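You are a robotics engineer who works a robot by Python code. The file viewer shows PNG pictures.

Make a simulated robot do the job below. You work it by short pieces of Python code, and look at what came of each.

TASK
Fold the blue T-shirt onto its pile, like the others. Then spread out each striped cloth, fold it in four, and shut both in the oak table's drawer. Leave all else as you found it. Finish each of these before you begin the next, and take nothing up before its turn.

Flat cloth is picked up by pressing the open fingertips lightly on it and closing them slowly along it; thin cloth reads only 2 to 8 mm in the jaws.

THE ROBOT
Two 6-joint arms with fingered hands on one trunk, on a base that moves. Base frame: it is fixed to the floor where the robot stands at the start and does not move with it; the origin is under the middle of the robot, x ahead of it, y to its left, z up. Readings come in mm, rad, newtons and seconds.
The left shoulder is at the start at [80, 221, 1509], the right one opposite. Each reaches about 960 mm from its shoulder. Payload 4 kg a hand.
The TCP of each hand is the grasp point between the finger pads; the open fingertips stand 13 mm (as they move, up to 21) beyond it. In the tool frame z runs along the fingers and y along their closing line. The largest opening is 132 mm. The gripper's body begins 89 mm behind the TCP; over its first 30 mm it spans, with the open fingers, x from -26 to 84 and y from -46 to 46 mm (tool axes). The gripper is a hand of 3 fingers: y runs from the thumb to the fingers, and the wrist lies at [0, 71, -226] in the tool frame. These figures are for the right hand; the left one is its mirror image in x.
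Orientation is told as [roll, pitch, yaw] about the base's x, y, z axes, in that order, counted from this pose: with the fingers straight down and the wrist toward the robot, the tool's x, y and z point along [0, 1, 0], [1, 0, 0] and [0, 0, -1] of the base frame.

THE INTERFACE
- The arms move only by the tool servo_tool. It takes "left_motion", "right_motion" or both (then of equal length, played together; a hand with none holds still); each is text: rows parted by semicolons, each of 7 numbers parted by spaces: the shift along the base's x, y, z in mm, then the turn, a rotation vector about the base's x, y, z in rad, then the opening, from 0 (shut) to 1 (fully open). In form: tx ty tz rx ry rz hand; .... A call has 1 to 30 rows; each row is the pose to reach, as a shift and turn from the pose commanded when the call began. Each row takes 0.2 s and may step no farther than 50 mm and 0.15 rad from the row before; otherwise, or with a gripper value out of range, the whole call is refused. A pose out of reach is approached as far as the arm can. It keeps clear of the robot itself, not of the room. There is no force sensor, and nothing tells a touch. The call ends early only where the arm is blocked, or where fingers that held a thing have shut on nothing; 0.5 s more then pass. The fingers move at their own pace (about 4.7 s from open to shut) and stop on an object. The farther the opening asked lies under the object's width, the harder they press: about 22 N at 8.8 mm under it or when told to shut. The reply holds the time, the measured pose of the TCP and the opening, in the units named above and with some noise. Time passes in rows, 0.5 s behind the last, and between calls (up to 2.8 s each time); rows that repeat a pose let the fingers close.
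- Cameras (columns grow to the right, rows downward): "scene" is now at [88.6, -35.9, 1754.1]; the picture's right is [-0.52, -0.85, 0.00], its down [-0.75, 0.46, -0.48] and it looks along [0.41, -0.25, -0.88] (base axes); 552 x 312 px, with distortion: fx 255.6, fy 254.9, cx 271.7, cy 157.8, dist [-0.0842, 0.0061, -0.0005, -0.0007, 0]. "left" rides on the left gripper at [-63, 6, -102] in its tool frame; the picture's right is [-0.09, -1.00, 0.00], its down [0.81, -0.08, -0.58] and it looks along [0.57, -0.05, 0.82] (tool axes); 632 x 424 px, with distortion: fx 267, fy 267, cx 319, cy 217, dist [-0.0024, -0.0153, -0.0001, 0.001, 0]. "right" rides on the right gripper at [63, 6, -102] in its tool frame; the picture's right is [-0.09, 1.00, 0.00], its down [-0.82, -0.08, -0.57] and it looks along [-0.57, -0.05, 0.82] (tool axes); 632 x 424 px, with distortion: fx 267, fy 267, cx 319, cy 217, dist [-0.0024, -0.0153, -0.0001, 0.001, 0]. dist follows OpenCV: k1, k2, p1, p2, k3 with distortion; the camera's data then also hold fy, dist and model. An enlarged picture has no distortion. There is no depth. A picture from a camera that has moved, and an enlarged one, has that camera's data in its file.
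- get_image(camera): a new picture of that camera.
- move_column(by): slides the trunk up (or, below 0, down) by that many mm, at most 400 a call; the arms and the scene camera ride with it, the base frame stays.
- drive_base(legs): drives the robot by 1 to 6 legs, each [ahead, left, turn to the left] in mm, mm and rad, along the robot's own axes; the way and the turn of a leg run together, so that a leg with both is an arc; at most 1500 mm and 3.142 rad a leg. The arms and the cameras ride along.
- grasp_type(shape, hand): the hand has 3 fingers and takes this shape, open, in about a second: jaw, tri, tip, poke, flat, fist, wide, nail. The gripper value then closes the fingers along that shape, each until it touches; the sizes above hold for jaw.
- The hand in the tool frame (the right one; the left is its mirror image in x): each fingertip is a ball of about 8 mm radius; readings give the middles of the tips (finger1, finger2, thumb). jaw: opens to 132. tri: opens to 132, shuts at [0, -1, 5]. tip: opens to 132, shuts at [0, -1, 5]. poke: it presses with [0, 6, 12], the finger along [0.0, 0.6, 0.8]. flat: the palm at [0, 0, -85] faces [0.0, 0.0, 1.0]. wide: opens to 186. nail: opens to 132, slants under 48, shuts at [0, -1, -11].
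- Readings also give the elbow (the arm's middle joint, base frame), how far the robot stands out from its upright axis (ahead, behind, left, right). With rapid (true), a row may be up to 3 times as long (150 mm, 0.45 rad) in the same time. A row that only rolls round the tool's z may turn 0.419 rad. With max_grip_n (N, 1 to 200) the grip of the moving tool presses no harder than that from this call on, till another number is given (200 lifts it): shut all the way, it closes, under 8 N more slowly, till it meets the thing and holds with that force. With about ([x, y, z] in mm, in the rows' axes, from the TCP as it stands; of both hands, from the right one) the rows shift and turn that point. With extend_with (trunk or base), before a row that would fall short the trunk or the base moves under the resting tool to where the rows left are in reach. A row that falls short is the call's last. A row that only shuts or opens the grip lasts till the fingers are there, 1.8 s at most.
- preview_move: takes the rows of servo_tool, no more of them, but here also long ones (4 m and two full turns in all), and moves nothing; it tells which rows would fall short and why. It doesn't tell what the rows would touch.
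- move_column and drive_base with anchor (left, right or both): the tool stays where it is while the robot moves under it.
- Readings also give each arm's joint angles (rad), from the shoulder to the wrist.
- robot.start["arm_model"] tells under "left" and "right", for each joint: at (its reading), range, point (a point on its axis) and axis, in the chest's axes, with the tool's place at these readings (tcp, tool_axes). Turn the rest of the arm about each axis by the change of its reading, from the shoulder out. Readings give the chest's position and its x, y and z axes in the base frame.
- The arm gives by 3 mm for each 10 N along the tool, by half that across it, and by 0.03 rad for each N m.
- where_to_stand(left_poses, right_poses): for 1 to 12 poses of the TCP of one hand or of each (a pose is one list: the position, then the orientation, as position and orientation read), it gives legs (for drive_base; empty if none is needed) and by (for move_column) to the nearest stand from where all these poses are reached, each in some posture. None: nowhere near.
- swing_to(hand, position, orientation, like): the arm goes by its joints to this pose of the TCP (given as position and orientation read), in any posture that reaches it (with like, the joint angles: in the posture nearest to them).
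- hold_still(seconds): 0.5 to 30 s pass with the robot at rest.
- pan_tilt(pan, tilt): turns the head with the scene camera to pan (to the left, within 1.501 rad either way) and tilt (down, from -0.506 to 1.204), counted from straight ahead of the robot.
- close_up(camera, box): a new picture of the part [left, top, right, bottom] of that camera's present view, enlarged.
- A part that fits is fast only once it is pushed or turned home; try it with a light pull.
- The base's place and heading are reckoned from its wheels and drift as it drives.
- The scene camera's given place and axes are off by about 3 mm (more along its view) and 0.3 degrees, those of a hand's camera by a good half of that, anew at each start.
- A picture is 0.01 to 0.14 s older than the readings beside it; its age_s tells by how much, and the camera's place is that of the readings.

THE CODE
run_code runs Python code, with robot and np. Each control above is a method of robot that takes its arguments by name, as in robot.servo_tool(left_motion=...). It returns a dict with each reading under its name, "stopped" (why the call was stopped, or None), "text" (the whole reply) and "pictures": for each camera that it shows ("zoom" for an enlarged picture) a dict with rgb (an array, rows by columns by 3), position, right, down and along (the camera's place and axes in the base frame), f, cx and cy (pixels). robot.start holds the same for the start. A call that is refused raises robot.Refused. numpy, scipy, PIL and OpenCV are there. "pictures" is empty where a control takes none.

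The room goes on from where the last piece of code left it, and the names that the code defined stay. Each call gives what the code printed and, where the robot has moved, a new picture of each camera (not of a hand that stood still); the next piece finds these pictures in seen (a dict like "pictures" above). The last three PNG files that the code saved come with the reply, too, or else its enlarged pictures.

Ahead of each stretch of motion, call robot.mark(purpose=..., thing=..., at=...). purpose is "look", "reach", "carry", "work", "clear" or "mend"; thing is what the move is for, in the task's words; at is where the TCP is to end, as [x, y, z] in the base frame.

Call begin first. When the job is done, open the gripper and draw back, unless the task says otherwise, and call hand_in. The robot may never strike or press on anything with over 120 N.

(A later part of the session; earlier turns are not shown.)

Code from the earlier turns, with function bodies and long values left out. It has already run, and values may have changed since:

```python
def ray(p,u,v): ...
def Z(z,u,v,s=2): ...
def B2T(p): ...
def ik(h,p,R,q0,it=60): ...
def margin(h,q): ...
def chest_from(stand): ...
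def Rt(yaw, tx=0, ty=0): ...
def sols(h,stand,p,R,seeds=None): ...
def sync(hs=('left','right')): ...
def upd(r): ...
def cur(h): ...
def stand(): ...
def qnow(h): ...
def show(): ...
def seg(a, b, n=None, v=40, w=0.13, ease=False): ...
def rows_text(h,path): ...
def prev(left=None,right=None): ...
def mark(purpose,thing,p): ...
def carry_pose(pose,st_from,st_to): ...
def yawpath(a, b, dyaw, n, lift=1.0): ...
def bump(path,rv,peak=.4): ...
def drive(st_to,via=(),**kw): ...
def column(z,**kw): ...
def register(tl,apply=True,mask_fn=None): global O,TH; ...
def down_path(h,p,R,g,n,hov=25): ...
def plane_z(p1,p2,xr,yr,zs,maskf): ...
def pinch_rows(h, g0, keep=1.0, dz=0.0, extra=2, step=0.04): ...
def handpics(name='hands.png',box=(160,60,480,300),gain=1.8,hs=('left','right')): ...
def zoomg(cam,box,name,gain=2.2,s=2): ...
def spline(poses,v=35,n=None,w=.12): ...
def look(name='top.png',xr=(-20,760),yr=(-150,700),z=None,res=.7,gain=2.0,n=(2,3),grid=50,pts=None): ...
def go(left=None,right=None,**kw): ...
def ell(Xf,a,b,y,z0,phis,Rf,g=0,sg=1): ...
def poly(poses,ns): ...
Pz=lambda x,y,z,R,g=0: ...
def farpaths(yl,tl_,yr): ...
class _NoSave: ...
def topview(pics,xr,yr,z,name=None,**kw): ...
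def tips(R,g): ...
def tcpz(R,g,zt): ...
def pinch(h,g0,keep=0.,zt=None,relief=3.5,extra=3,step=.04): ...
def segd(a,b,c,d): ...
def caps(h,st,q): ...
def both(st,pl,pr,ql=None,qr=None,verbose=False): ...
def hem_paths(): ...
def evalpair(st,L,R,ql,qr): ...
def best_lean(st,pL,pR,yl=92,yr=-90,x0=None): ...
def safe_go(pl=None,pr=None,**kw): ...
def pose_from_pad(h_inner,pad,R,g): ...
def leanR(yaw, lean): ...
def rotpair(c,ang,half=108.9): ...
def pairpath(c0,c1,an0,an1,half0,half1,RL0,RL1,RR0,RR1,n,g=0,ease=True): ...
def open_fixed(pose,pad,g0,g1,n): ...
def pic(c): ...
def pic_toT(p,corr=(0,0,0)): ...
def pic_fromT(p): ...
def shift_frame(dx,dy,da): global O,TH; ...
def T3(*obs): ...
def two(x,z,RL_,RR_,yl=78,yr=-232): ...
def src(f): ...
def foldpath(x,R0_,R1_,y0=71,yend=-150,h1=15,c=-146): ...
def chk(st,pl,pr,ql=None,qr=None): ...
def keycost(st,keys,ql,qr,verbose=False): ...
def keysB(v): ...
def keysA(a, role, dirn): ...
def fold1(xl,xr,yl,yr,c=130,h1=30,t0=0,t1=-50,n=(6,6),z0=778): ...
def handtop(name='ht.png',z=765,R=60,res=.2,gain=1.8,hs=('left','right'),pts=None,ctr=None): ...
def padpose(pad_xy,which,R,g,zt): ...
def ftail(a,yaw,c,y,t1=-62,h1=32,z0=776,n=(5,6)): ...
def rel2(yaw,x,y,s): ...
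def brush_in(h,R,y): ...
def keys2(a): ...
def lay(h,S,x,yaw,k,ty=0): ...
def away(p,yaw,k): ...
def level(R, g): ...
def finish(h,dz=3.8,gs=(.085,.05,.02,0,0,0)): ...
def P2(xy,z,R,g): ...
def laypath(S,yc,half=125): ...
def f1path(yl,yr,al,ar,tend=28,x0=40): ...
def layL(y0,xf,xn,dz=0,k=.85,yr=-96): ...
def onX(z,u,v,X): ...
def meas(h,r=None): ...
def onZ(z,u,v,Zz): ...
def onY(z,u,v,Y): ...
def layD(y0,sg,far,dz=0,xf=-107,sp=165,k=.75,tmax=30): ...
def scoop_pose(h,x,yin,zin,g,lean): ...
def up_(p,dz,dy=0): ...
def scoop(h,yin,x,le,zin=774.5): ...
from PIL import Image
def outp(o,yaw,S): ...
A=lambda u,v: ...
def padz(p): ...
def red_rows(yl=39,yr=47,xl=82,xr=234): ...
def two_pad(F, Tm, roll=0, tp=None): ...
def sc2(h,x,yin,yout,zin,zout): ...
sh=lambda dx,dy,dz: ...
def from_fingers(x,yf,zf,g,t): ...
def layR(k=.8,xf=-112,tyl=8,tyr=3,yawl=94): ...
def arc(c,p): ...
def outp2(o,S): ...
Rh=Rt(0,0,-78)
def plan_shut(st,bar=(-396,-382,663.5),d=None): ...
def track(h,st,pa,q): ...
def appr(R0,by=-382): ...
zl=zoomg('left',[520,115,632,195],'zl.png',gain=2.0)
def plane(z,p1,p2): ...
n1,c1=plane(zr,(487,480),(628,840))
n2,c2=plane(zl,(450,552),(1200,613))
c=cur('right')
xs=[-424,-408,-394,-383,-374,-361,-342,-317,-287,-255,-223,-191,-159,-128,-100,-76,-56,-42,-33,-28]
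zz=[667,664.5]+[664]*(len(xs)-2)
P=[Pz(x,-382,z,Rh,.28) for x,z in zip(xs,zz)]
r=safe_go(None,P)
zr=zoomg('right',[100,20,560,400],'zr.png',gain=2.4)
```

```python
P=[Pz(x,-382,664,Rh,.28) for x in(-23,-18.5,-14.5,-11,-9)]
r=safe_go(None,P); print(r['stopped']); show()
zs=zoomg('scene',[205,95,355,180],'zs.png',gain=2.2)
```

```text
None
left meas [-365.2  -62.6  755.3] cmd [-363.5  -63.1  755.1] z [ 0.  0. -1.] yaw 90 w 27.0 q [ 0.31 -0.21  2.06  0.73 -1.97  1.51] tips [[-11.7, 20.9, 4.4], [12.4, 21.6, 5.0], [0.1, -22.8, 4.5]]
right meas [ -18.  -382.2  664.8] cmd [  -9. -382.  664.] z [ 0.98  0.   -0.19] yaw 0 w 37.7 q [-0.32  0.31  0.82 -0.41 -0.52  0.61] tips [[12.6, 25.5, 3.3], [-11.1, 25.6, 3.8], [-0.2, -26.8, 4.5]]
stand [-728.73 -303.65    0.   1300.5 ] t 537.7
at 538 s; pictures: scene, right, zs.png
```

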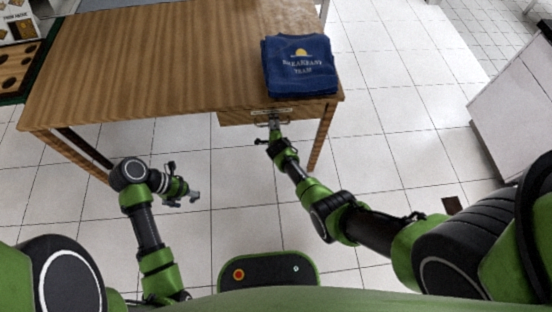

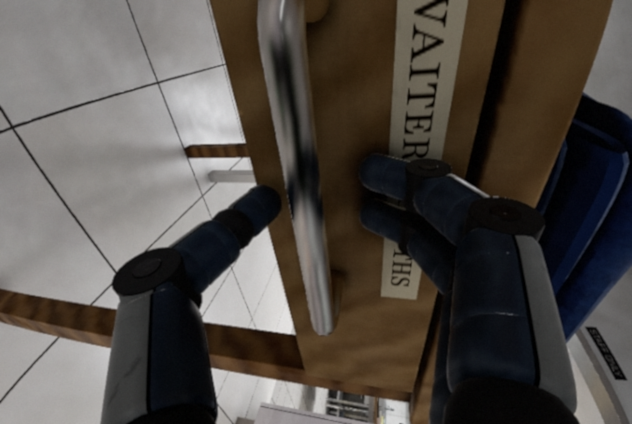

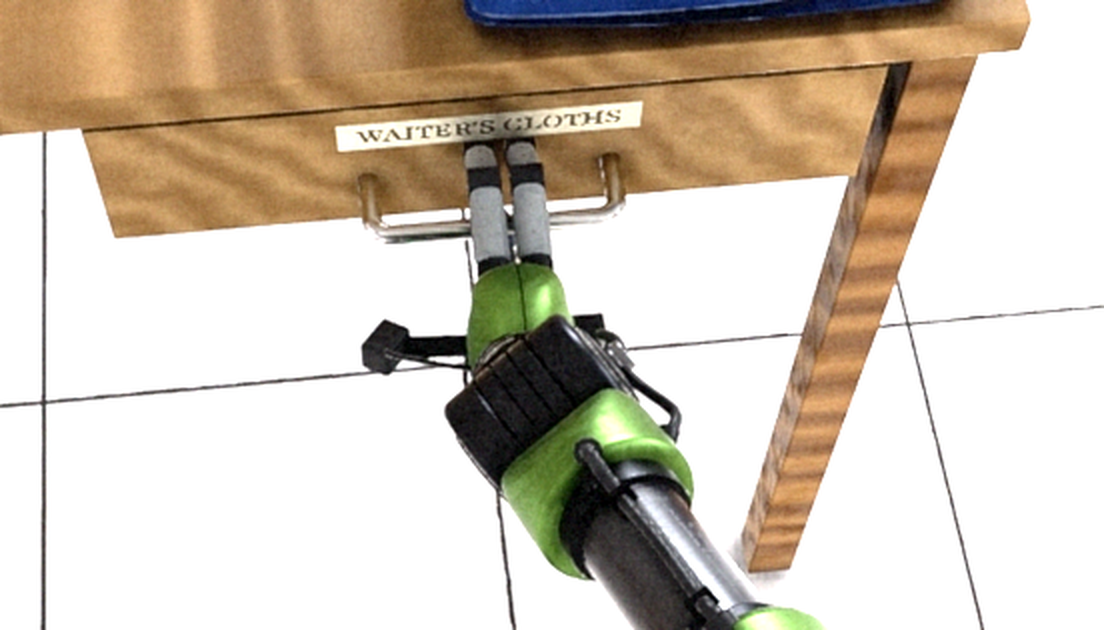

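```python
P=[Pz(x,-382,z,Rh,g) for x,z,g in[(-18,664,.28),(-32,664,.3),(-52,664,.33),(-78,665,.37),(-110,668,.41),(-145,674,.45),(-178,682,.49),(-200,688,.5)]]
mark('clear',"oak table's drawer",P[-1][0])
r=safe_go(None,P); print(r['stopped']); show()
zs=zoomg('scene',[205,20,365,170],'zs.png',gain=2.0)
zr=zoomg('right',[150,0,560,300],'zr.png',gain=2.2)
im=pic('scene')['rgb']
Image.fromarray(np.clip(im.astype(float)*1.6,0,255).astype('uint8')).resize((1104,624),Image.LANCZOS).save('s.png')
```

```text
None
left meas [-363.3  -62.7  754.6] cmd [-363.5  -63.1  755.1] z [ 0.  0. -1.] yaw 90 w 27.0 q [ 0.31 -0.21  2.06  0.73 -1.97  1.51] tips [[-11.7, 20.9, 4.4], [12.4, 21.6, 5.0], [0.1, -22.8, 4.5]]
right meas [-199.8 -381.7  687.9] cmd [-200. -382.  688.] z [ 0.98  0.   -0.21] yaw 0 w 65.5 q [-0.54 -0.21  1.53 -0.46 -0.78  0.78] tips [[11.8, 40.2, 5.0], [-12.5, 40.8, 4.7], [-0.6, -41.7, 4.1]]
stand [-725.48 -303.98    0.   1300.5 ] t 539.9
at 540 s; pictures: scene, right, zs.png, zr.png, s.png
```

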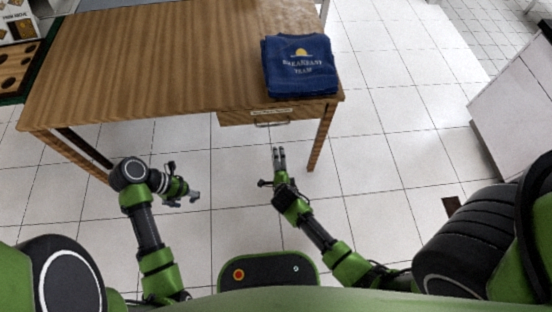

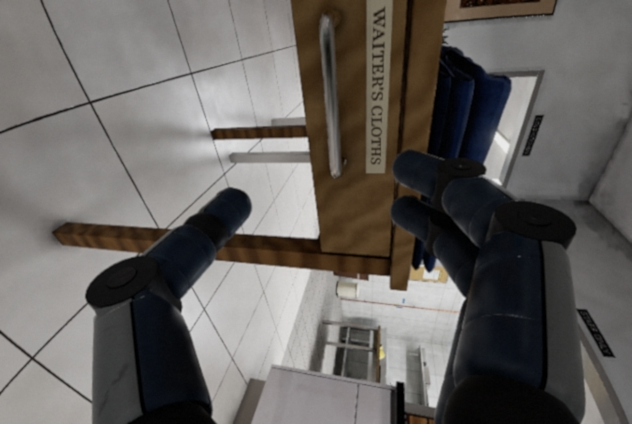

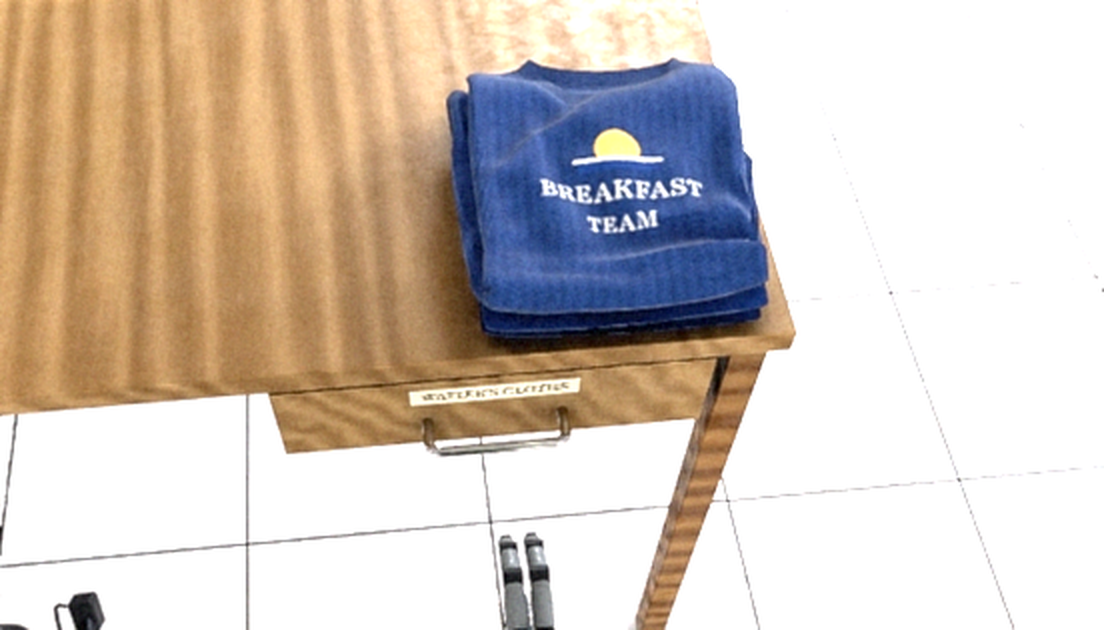

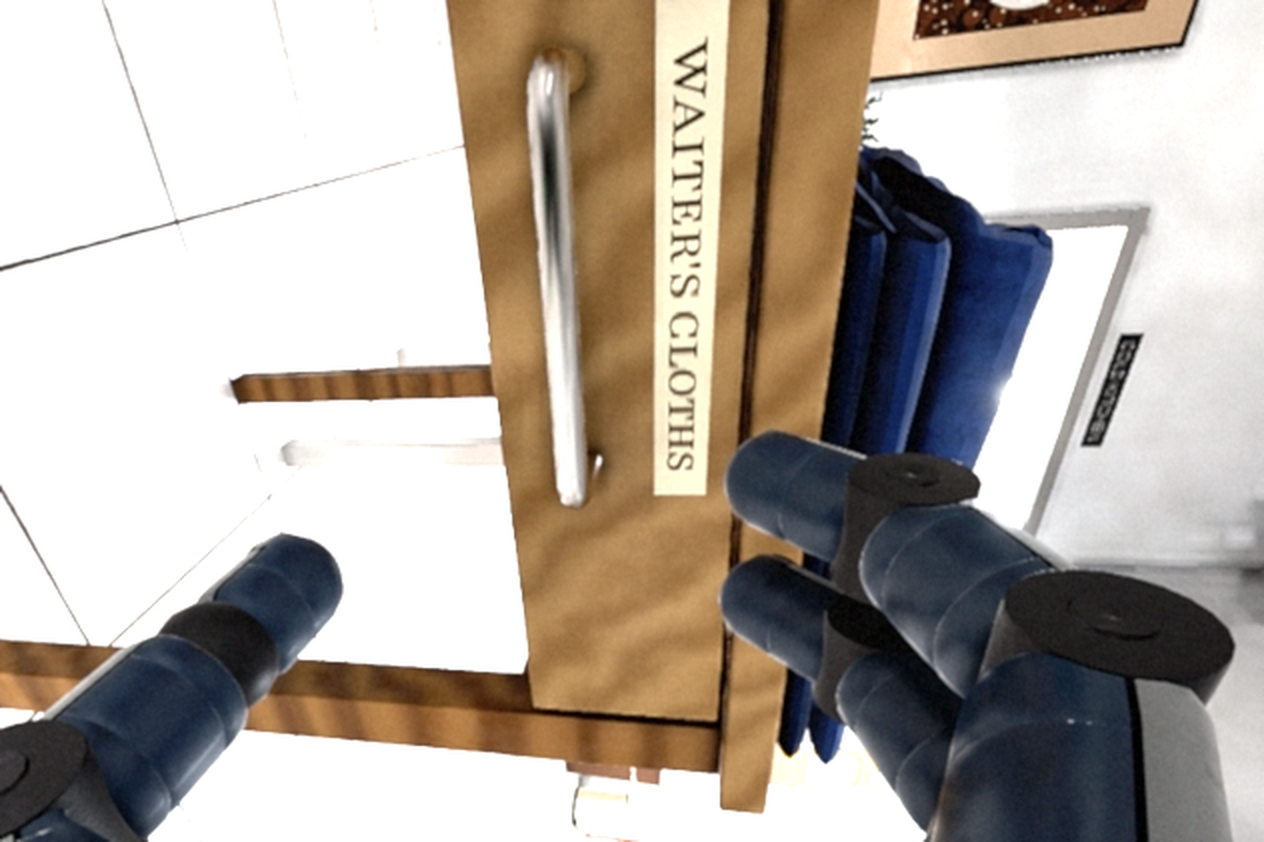

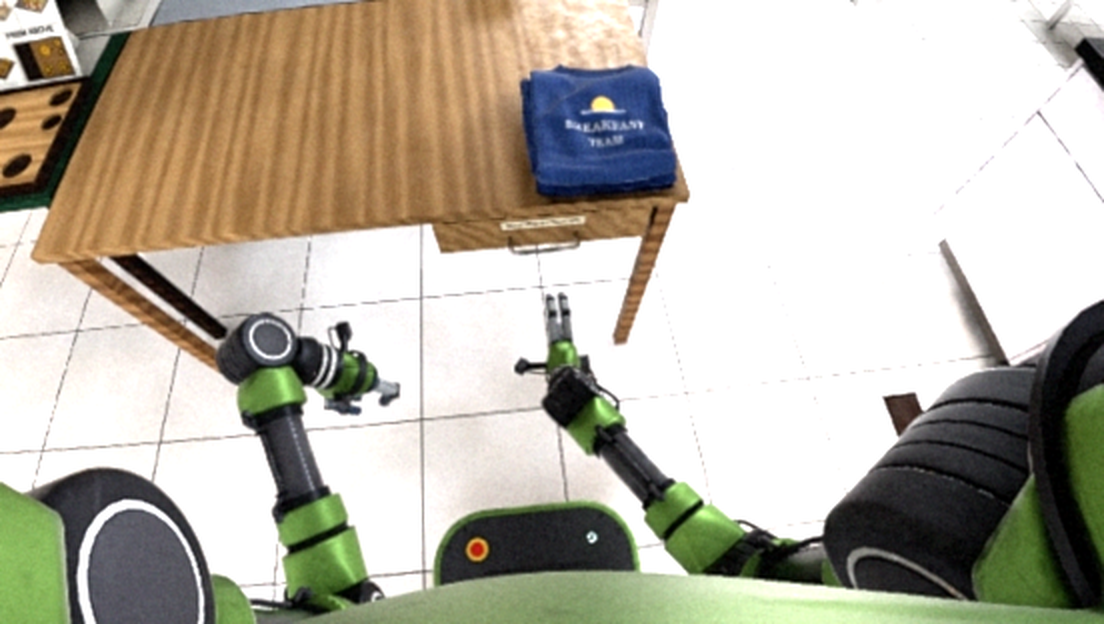

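Request:
hand_in()

```text
Handed in.
```

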